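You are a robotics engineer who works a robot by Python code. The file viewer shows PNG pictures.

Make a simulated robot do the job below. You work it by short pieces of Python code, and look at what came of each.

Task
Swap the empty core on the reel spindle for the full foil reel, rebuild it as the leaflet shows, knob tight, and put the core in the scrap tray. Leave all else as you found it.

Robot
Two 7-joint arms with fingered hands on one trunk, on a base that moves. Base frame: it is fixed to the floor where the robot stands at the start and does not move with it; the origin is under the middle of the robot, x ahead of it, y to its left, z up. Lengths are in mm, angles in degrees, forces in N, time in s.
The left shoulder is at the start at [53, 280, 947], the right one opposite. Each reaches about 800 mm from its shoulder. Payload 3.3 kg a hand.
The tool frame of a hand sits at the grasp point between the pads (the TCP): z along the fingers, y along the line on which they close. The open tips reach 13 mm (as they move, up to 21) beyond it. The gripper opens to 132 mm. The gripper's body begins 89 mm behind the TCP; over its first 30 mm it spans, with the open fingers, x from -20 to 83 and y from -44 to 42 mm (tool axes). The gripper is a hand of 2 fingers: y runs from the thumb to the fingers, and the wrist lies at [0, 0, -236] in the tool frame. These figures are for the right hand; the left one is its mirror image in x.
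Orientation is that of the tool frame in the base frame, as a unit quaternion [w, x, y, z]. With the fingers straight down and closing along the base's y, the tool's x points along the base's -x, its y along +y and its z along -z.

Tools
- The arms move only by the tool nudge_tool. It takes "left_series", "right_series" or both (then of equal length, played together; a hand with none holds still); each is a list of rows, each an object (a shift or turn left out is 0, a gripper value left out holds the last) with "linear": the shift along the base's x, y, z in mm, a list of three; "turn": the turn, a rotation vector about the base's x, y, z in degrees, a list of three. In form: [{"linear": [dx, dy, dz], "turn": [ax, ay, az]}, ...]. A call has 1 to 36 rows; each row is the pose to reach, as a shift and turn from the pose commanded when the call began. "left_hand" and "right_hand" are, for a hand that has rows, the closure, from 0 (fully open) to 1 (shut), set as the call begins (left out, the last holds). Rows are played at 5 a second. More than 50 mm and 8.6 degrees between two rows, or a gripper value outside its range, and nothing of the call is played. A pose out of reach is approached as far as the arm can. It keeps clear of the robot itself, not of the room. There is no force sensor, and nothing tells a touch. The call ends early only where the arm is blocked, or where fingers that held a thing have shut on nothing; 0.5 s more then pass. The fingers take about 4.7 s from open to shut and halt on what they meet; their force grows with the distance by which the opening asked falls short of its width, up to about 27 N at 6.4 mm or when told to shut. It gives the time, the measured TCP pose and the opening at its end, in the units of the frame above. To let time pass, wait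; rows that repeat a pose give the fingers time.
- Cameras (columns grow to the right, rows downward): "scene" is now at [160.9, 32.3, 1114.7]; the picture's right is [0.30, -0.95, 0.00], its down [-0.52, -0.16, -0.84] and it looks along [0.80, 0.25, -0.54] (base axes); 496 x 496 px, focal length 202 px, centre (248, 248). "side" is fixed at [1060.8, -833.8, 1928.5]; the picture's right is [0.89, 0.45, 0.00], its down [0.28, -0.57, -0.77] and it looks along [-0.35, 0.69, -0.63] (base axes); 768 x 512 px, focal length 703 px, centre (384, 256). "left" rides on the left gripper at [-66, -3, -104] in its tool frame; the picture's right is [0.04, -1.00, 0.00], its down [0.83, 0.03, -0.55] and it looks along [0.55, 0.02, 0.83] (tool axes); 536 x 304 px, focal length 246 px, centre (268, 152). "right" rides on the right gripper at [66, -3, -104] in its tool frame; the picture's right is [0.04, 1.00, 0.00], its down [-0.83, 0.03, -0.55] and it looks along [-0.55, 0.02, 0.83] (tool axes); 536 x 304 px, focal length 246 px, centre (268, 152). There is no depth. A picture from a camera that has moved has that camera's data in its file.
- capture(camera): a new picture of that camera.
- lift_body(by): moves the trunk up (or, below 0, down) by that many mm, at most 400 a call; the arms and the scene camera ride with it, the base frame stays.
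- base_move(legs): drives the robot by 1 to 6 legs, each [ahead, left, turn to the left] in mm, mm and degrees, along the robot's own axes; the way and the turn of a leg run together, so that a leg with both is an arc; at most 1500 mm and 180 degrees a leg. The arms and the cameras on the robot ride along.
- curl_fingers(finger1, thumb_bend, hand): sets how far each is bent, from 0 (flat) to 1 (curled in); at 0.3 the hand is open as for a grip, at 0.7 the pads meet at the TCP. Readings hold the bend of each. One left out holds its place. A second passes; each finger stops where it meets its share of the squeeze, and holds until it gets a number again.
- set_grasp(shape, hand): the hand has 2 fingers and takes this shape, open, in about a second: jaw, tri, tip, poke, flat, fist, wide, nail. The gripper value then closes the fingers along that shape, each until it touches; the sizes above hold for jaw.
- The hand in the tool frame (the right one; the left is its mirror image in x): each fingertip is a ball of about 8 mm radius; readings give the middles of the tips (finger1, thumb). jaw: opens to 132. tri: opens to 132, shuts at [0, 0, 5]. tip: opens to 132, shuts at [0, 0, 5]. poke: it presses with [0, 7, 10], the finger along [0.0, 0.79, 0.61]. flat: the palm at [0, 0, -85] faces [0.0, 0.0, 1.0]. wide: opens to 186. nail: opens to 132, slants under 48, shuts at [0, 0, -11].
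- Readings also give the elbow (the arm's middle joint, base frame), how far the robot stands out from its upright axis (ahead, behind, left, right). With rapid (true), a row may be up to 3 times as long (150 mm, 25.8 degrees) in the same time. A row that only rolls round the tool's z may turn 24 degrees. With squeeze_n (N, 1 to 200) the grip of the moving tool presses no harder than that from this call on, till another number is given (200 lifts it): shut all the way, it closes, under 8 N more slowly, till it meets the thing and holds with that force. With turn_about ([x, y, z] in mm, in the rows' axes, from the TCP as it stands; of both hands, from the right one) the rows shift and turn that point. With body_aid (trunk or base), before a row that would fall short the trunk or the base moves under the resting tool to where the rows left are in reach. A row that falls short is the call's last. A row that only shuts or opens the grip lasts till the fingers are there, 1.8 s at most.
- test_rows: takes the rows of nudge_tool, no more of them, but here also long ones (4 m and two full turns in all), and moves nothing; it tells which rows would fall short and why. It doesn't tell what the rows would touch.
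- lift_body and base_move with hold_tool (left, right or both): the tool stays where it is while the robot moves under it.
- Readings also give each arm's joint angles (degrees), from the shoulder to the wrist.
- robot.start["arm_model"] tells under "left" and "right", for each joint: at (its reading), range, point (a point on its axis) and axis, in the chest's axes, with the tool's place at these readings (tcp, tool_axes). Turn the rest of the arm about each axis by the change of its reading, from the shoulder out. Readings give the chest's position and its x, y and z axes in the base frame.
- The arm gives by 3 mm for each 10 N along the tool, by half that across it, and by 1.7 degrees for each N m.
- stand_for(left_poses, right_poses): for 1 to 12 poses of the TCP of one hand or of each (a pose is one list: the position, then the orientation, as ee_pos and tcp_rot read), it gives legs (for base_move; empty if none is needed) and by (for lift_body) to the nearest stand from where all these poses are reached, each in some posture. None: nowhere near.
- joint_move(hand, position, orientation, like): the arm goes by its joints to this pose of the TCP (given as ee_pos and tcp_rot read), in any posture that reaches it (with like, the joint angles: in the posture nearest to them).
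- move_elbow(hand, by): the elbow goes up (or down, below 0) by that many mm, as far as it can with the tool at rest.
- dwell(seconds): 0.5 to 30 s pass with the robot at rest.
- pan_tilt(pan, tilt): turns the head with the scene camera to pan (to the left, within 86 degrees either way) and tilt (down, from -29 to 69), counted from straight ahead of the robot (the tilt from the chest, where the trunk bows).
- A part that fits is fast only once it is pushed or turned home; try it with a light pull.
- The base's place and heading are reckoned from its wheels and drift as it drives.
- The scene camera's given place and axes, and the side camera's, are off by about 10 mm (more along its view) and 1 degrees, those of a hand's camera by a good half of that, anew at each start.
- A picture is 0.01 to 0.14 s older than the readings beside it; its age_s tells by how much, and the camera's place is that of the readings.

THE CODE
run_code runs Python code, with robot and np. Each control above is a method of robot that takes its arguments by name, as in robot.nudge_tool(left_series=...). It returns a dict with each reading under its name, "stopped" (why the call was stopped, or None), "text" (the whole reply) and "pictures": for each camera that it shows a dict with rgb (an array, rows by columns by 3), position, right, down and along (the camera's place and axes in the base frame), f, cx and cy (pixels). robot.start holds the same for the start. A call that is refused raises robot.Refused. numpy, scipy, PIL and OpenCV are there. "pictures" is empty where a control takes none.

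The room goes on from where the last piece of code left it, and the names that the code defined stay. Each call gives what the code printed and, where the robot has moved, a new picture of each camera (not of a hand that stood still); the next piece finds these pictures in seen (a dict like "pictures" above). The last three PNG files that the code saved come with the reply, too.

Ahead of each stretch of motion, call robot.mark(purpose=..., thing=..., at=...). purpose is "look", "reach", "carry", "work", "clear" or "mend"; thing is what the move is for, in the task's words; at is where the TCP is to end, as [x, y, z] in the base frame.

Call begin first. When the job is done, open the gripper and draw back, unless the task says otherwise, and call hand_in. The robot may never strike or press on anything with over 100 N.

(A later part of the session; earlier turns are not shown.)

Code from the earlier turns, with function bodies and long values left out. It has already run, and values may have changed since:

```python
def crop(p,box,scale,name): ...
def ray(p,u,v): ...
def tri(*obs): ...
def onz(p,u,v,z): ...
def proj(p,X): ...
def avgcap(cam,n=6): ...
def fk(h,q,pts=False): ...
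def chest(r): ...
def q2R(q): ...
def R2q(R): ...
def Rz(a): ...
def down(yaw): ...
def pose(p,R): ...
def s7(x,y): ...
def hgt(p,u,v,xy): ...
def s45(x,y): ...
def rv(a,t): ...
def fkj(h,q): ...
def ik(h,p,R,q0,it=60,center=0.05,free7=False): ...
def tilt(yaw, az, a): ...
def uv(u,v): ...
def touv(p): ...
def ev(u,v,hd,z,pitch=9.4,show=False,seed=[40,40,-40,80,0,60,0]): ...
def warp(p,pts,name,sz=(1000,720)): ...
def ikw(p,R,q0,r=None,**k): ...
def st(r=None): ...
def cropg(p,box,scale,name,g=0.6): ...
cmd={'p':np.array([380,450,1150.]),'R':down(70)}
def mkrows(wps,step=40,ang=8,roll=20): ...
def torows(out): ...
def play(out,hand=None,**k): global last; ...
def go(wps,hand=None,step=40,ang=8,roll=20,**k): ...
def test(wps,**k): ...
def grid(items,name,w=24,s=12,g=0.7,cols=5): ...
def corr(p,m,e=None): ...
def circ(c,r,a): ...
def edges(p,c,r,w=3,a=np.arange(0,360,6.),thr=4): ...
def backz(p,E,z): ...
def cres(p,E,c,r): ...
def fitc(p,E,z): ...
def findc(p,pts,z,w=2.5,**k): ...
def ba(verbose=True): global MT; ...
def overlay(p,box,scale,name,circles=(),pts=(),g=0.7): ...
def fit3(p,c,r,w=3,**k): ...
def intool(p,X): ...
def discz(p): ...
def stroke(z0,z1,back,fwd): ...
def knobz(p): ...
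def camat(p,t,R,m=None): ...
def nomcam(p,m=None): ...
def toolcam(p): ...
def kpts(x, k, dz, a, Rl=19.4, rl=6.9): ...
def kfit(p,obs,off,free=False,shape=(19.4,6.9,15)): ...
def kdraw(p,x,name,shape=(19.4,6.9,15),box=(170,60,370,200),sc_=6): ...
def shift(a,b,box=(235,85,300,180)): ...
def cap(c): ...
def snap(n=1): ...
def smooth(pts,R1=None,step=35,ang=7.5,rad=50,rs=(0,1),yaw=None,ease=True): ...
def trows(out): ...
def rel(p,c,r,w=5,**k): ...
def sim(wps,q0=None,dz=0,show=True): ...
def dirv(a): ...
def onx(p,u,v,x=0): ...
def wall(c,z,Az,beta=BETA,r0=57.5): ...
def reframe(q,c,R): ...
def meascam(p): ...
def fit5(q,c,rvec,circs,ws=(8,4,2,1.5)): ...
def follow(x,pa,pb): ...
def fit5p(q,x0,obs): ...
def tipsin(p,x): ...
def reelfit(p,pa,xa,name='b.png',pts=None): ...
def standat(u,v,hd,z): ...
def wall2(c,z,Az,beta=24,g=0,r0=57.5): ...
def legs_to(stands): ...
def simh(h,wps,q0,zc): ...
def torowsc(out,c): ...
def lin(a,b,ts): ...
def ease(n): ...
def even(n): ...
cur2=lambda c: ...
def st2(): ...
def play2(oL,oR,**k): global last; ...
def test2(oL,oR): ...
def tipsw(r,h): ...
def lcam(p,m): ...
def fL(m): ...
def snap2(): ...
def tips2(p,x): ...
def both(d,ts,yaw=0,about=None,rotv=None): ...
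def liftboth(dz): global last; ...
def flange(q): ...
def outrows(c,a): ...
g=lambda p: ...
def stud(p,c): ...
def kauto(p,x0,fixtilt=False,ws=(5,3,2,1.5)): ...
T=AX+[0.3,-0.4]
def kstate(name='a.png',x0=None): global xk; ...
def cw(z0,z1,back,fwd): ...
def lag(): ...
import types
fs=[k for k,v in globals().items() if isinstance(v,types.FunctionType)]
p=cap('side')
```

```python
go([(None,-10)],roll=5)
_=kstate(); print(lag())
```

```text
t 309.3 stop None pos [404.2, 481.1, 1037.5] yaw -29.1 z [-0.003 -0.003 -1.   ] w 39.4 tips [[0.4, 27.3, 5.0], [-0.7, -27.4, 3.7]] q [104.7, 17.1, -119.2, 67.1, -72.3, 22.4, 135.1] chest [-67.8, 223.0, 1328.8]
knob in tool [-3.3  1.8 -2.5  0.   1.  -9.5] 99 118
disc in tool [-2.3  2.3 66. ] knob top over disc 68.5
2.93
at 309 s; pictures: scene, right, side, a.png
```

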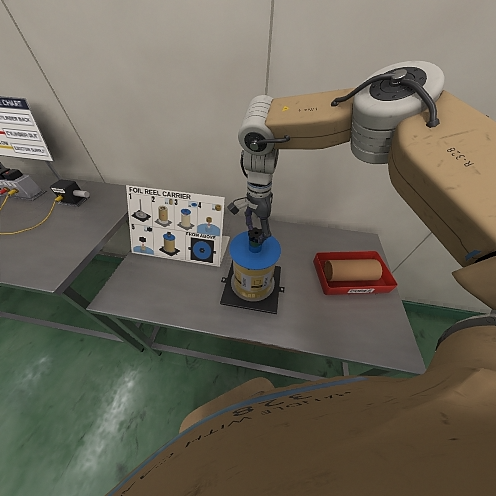

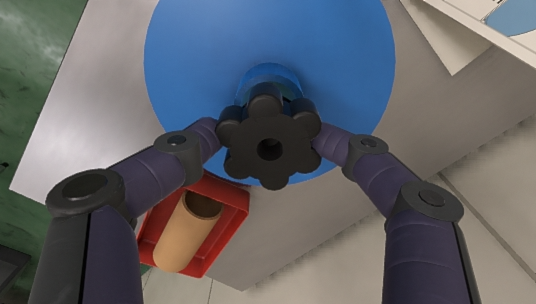

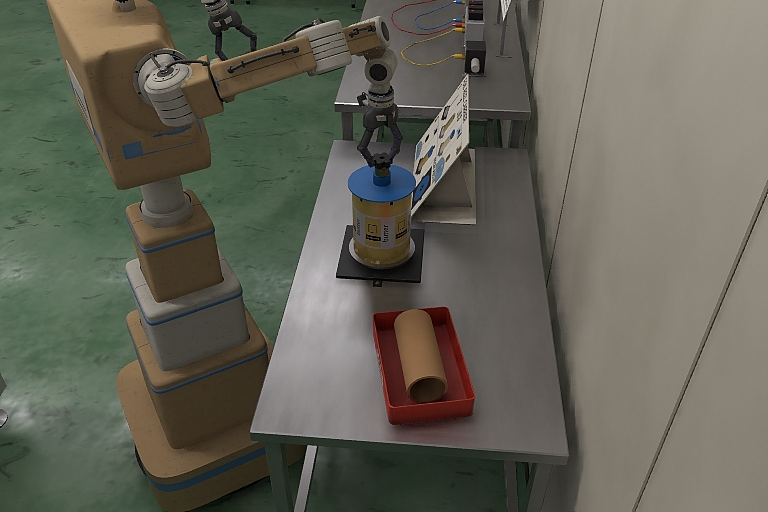

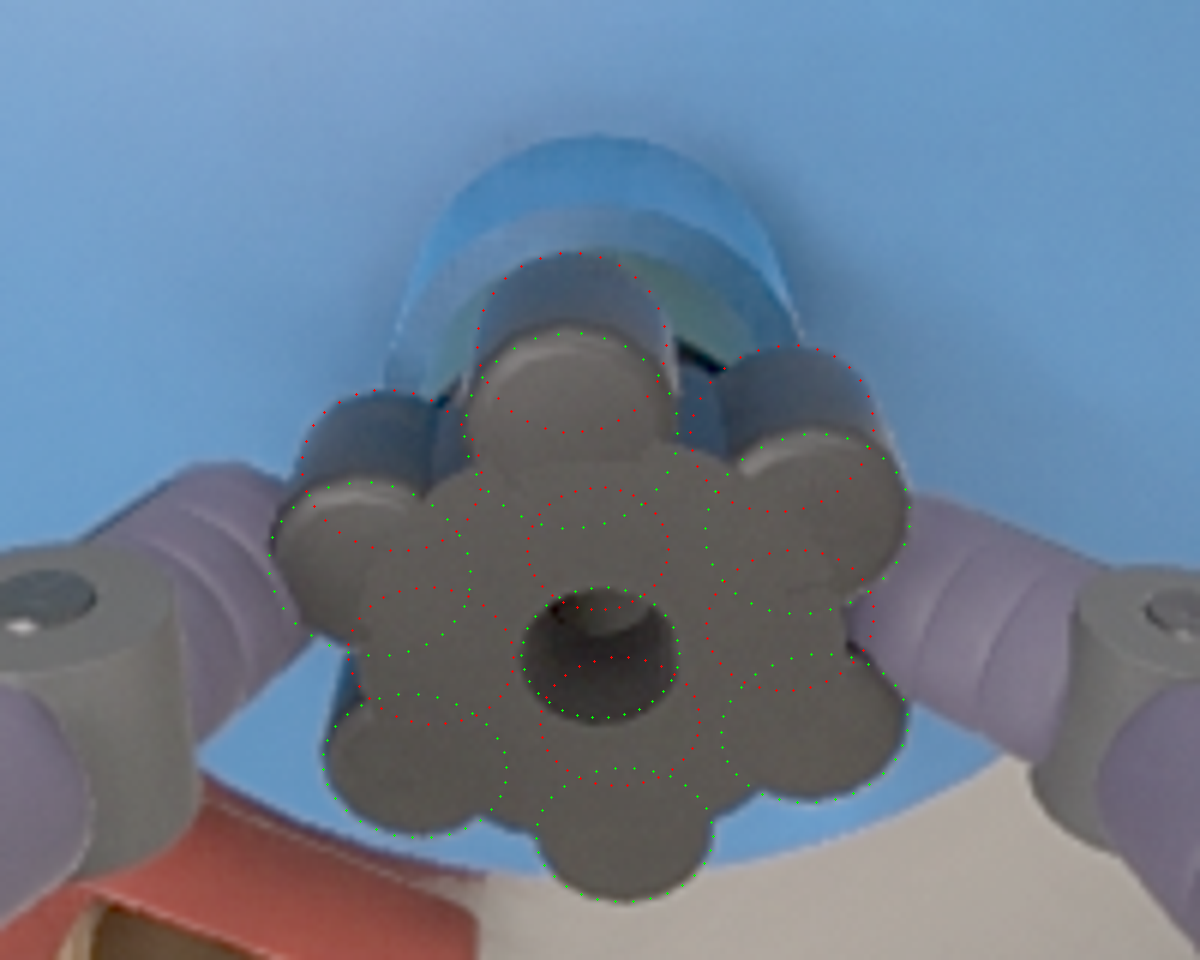

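```python
robot.mark(purpose='clear',thing='knob',at=[*T,1066])
go([(None,3),(None,None),([*T,1066],None,15)],hand=0.4)
print('yaw',np.degrees(np.arctan2(-cmd['R'][0,1],cmd['R'][1,1])))
_=kstate(x0=[-0.7,0,28,0,1,-12]); print(lag())
```

```text
t 310.7 stop None pos [406.2, 483.3, 1069.1] yaw -29.2 z [-0.003 -0.005 -1.   ] w 80.9 tips [[-0.4, 47.4, 5.3], [0.4, -47.8, 5.5]] q [108.1, 16.9, -118.4, 66.5, -75.8, 24.8, 133.7] chest [-67.2, 224.8, 1327.4]
yaw -28.999999999999925
knob in tool [-1.4  1.1 27.7  0.1  1.2 -9.1] 104 117
disc in tool [-0.3  1.6 96. ] knob top over disc 68.3
-0.18
at 311 s; pictures: scene, right, side, a.png
```

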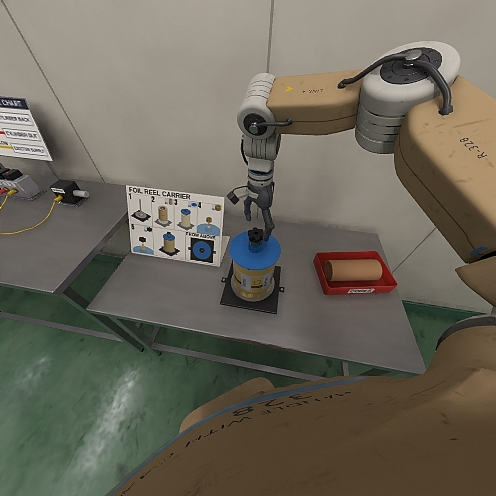

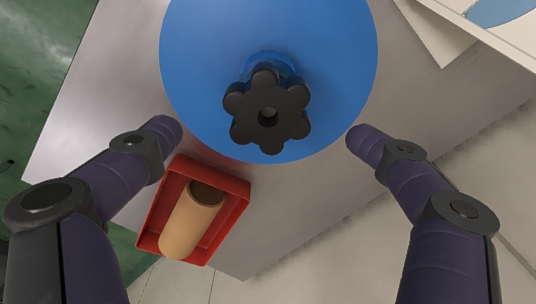

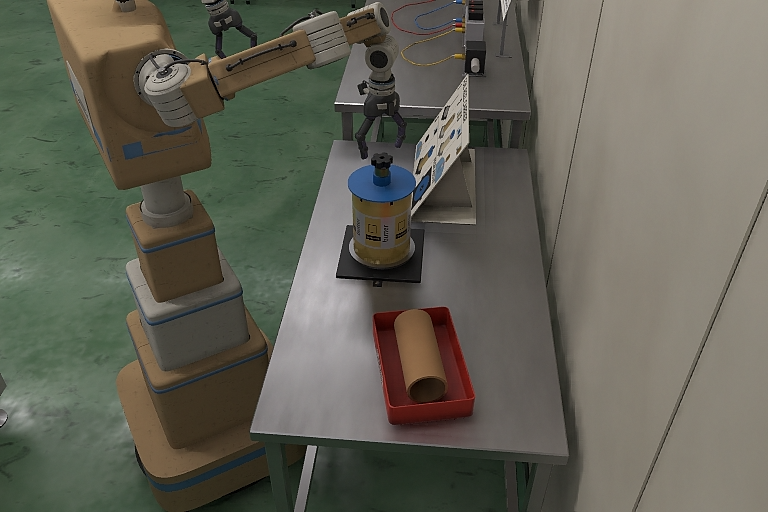

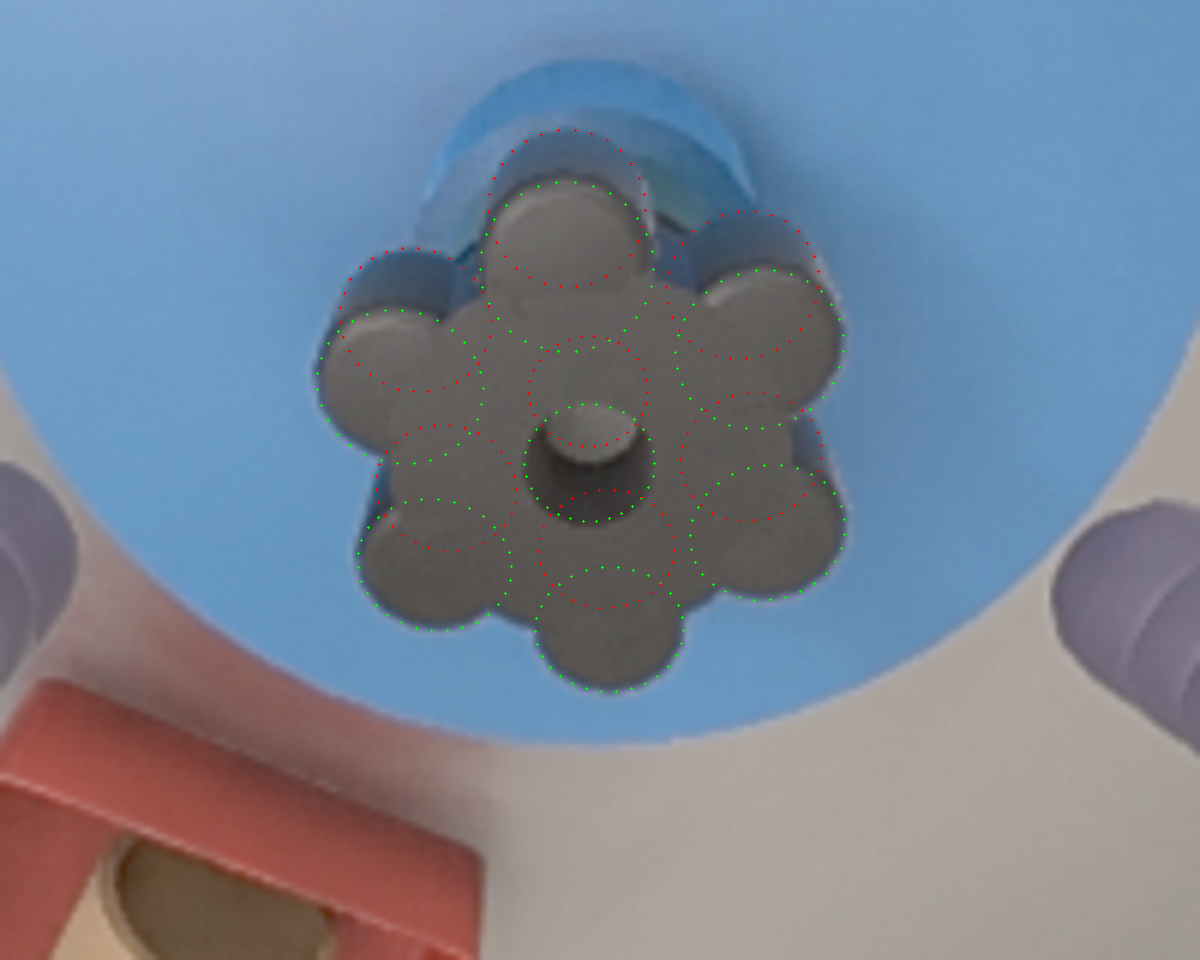

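```python
robot.mark(purpose='clear',thing='knob',at=[390,350,1120])
play(smooth([[405,470,1105],[390,350,1120]],step=35),hand=0.0)
p=cap('side'); cropg(p,(240,60,580,460),3,'c.png')
p=cap('scene'); cropg(p,(80,160,430,380),3,'b.png')
cropg(robot.start['pictures']['side'],(240,60,580,460),3,'a.png')
```

```text
t 313.2 stop None pos [389.2, 348.8, 1120.2] yaw -29.2 z [-0.003 -0.005 -1.   ] w 131.0 tips [[-0.2, 74.5, 4.4], [-0.4, -74.3, 5.5]] q [129.5, 40.2, -124.3, 112.3, -72.6, 24.4, 152.2] chest [-66.3, 221.9, 1328.2]
at 313 s; pictures: scene, right, side, c.png, b.png, a.png
```

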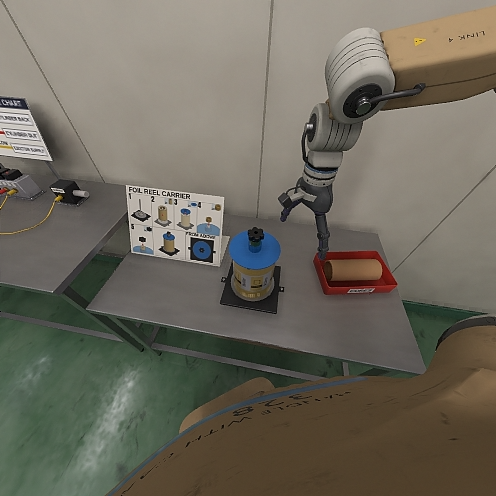

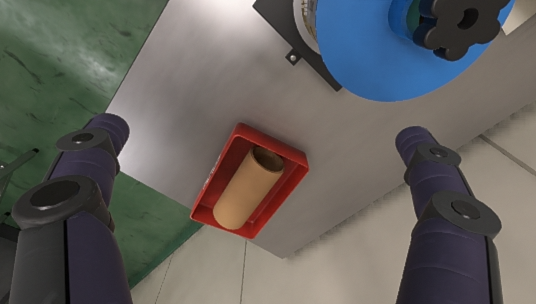

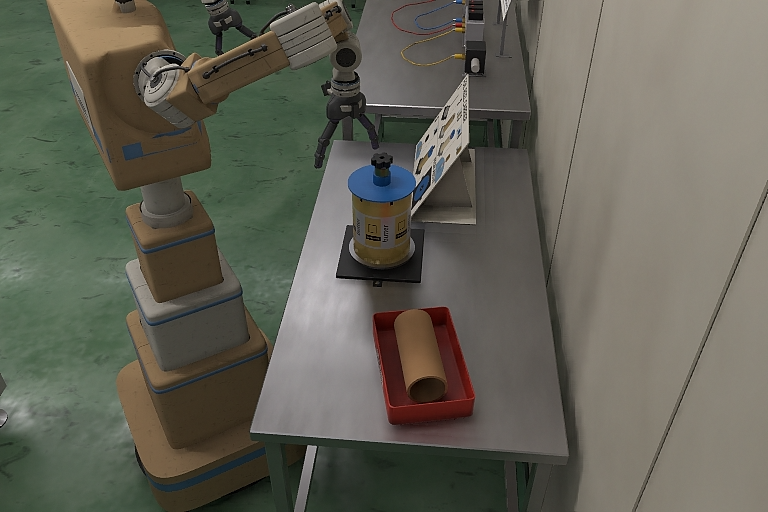

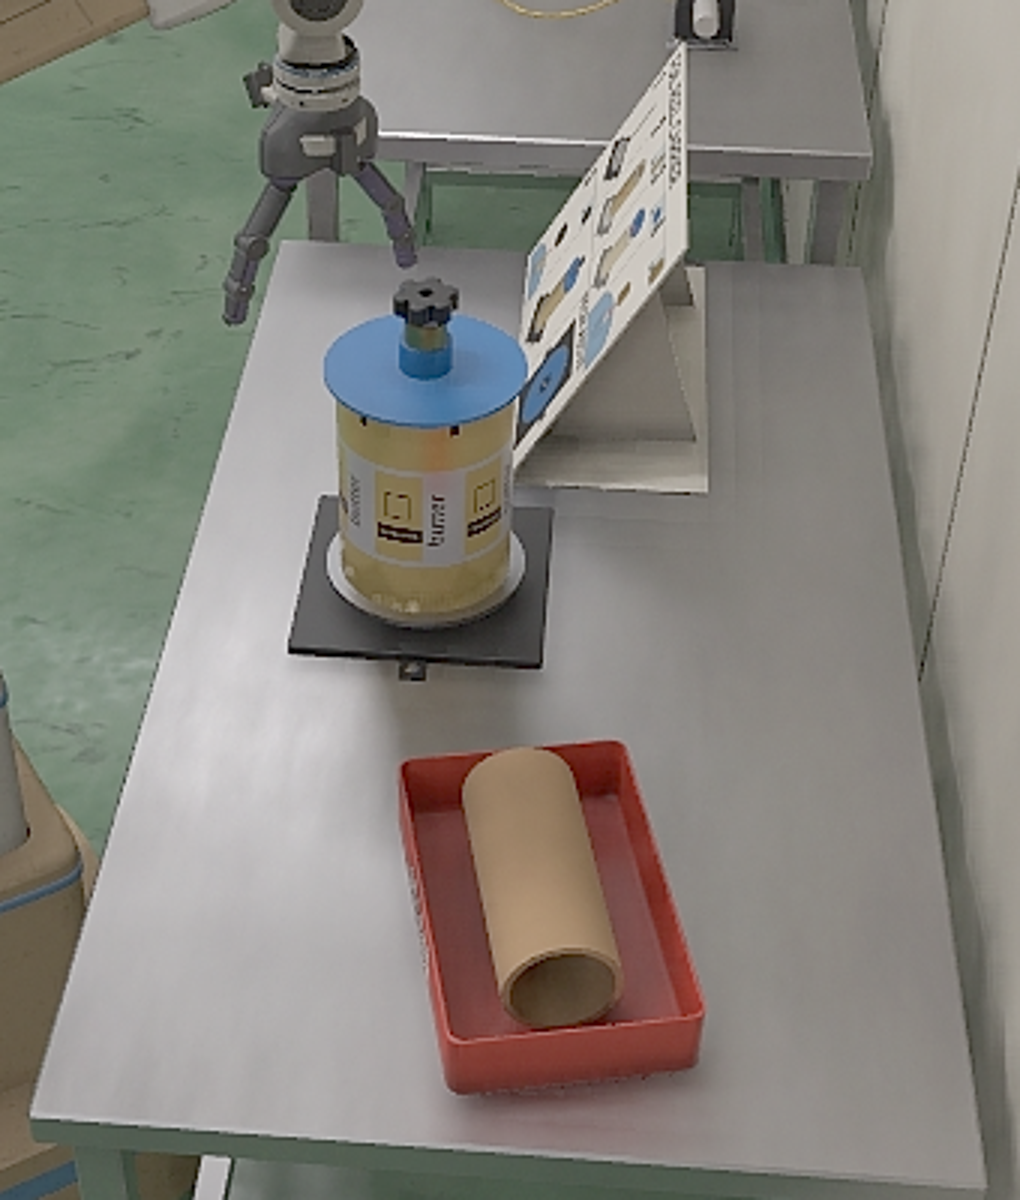

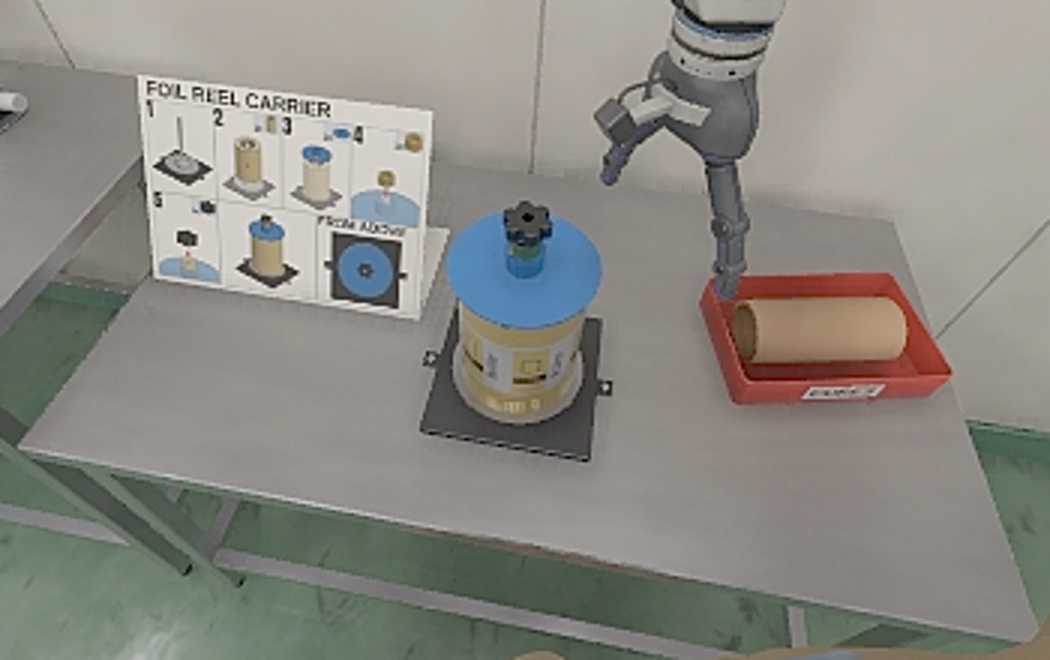

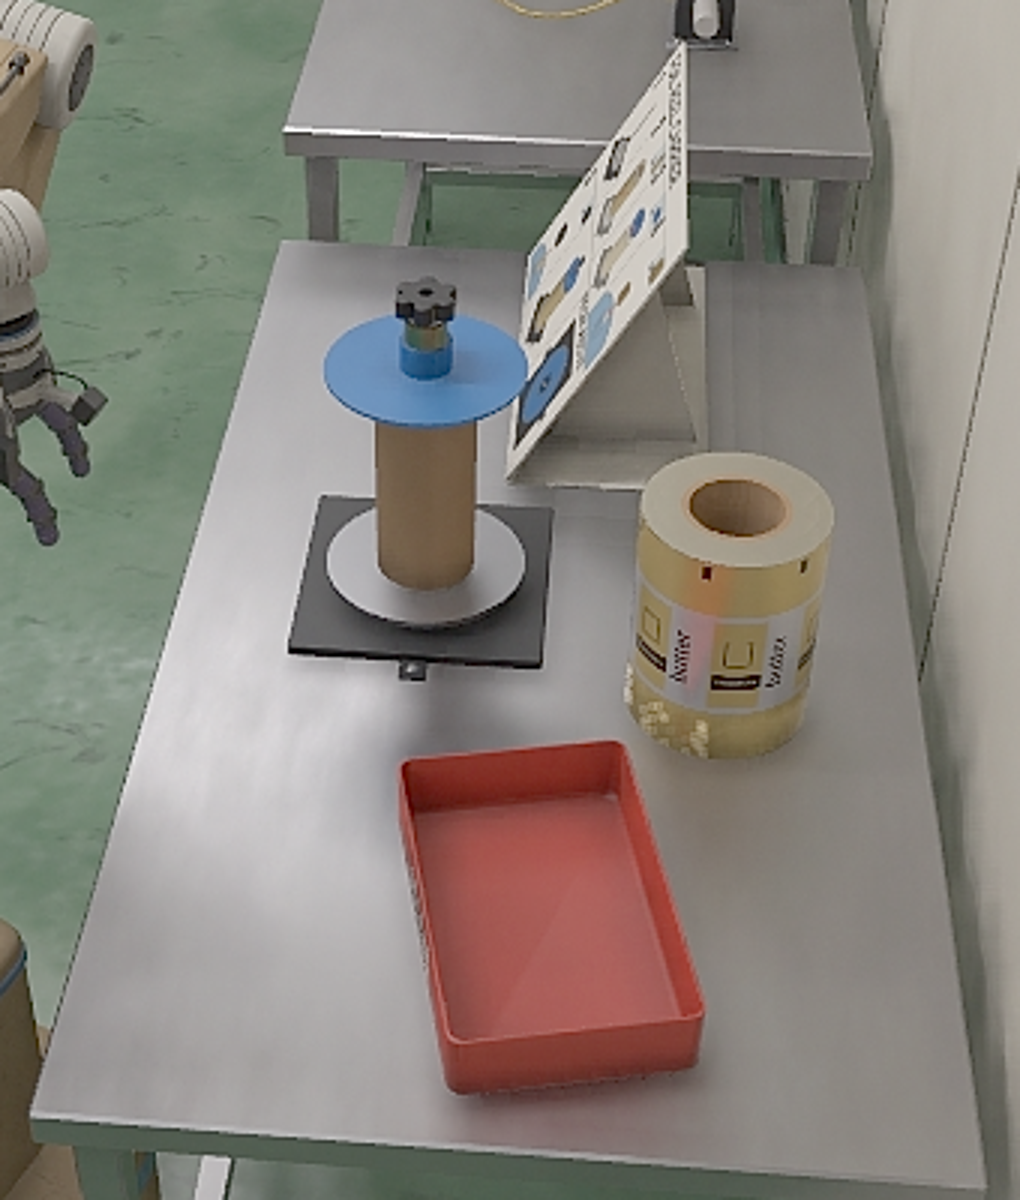

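Request:
hand_in()

```text
Handed in.
```

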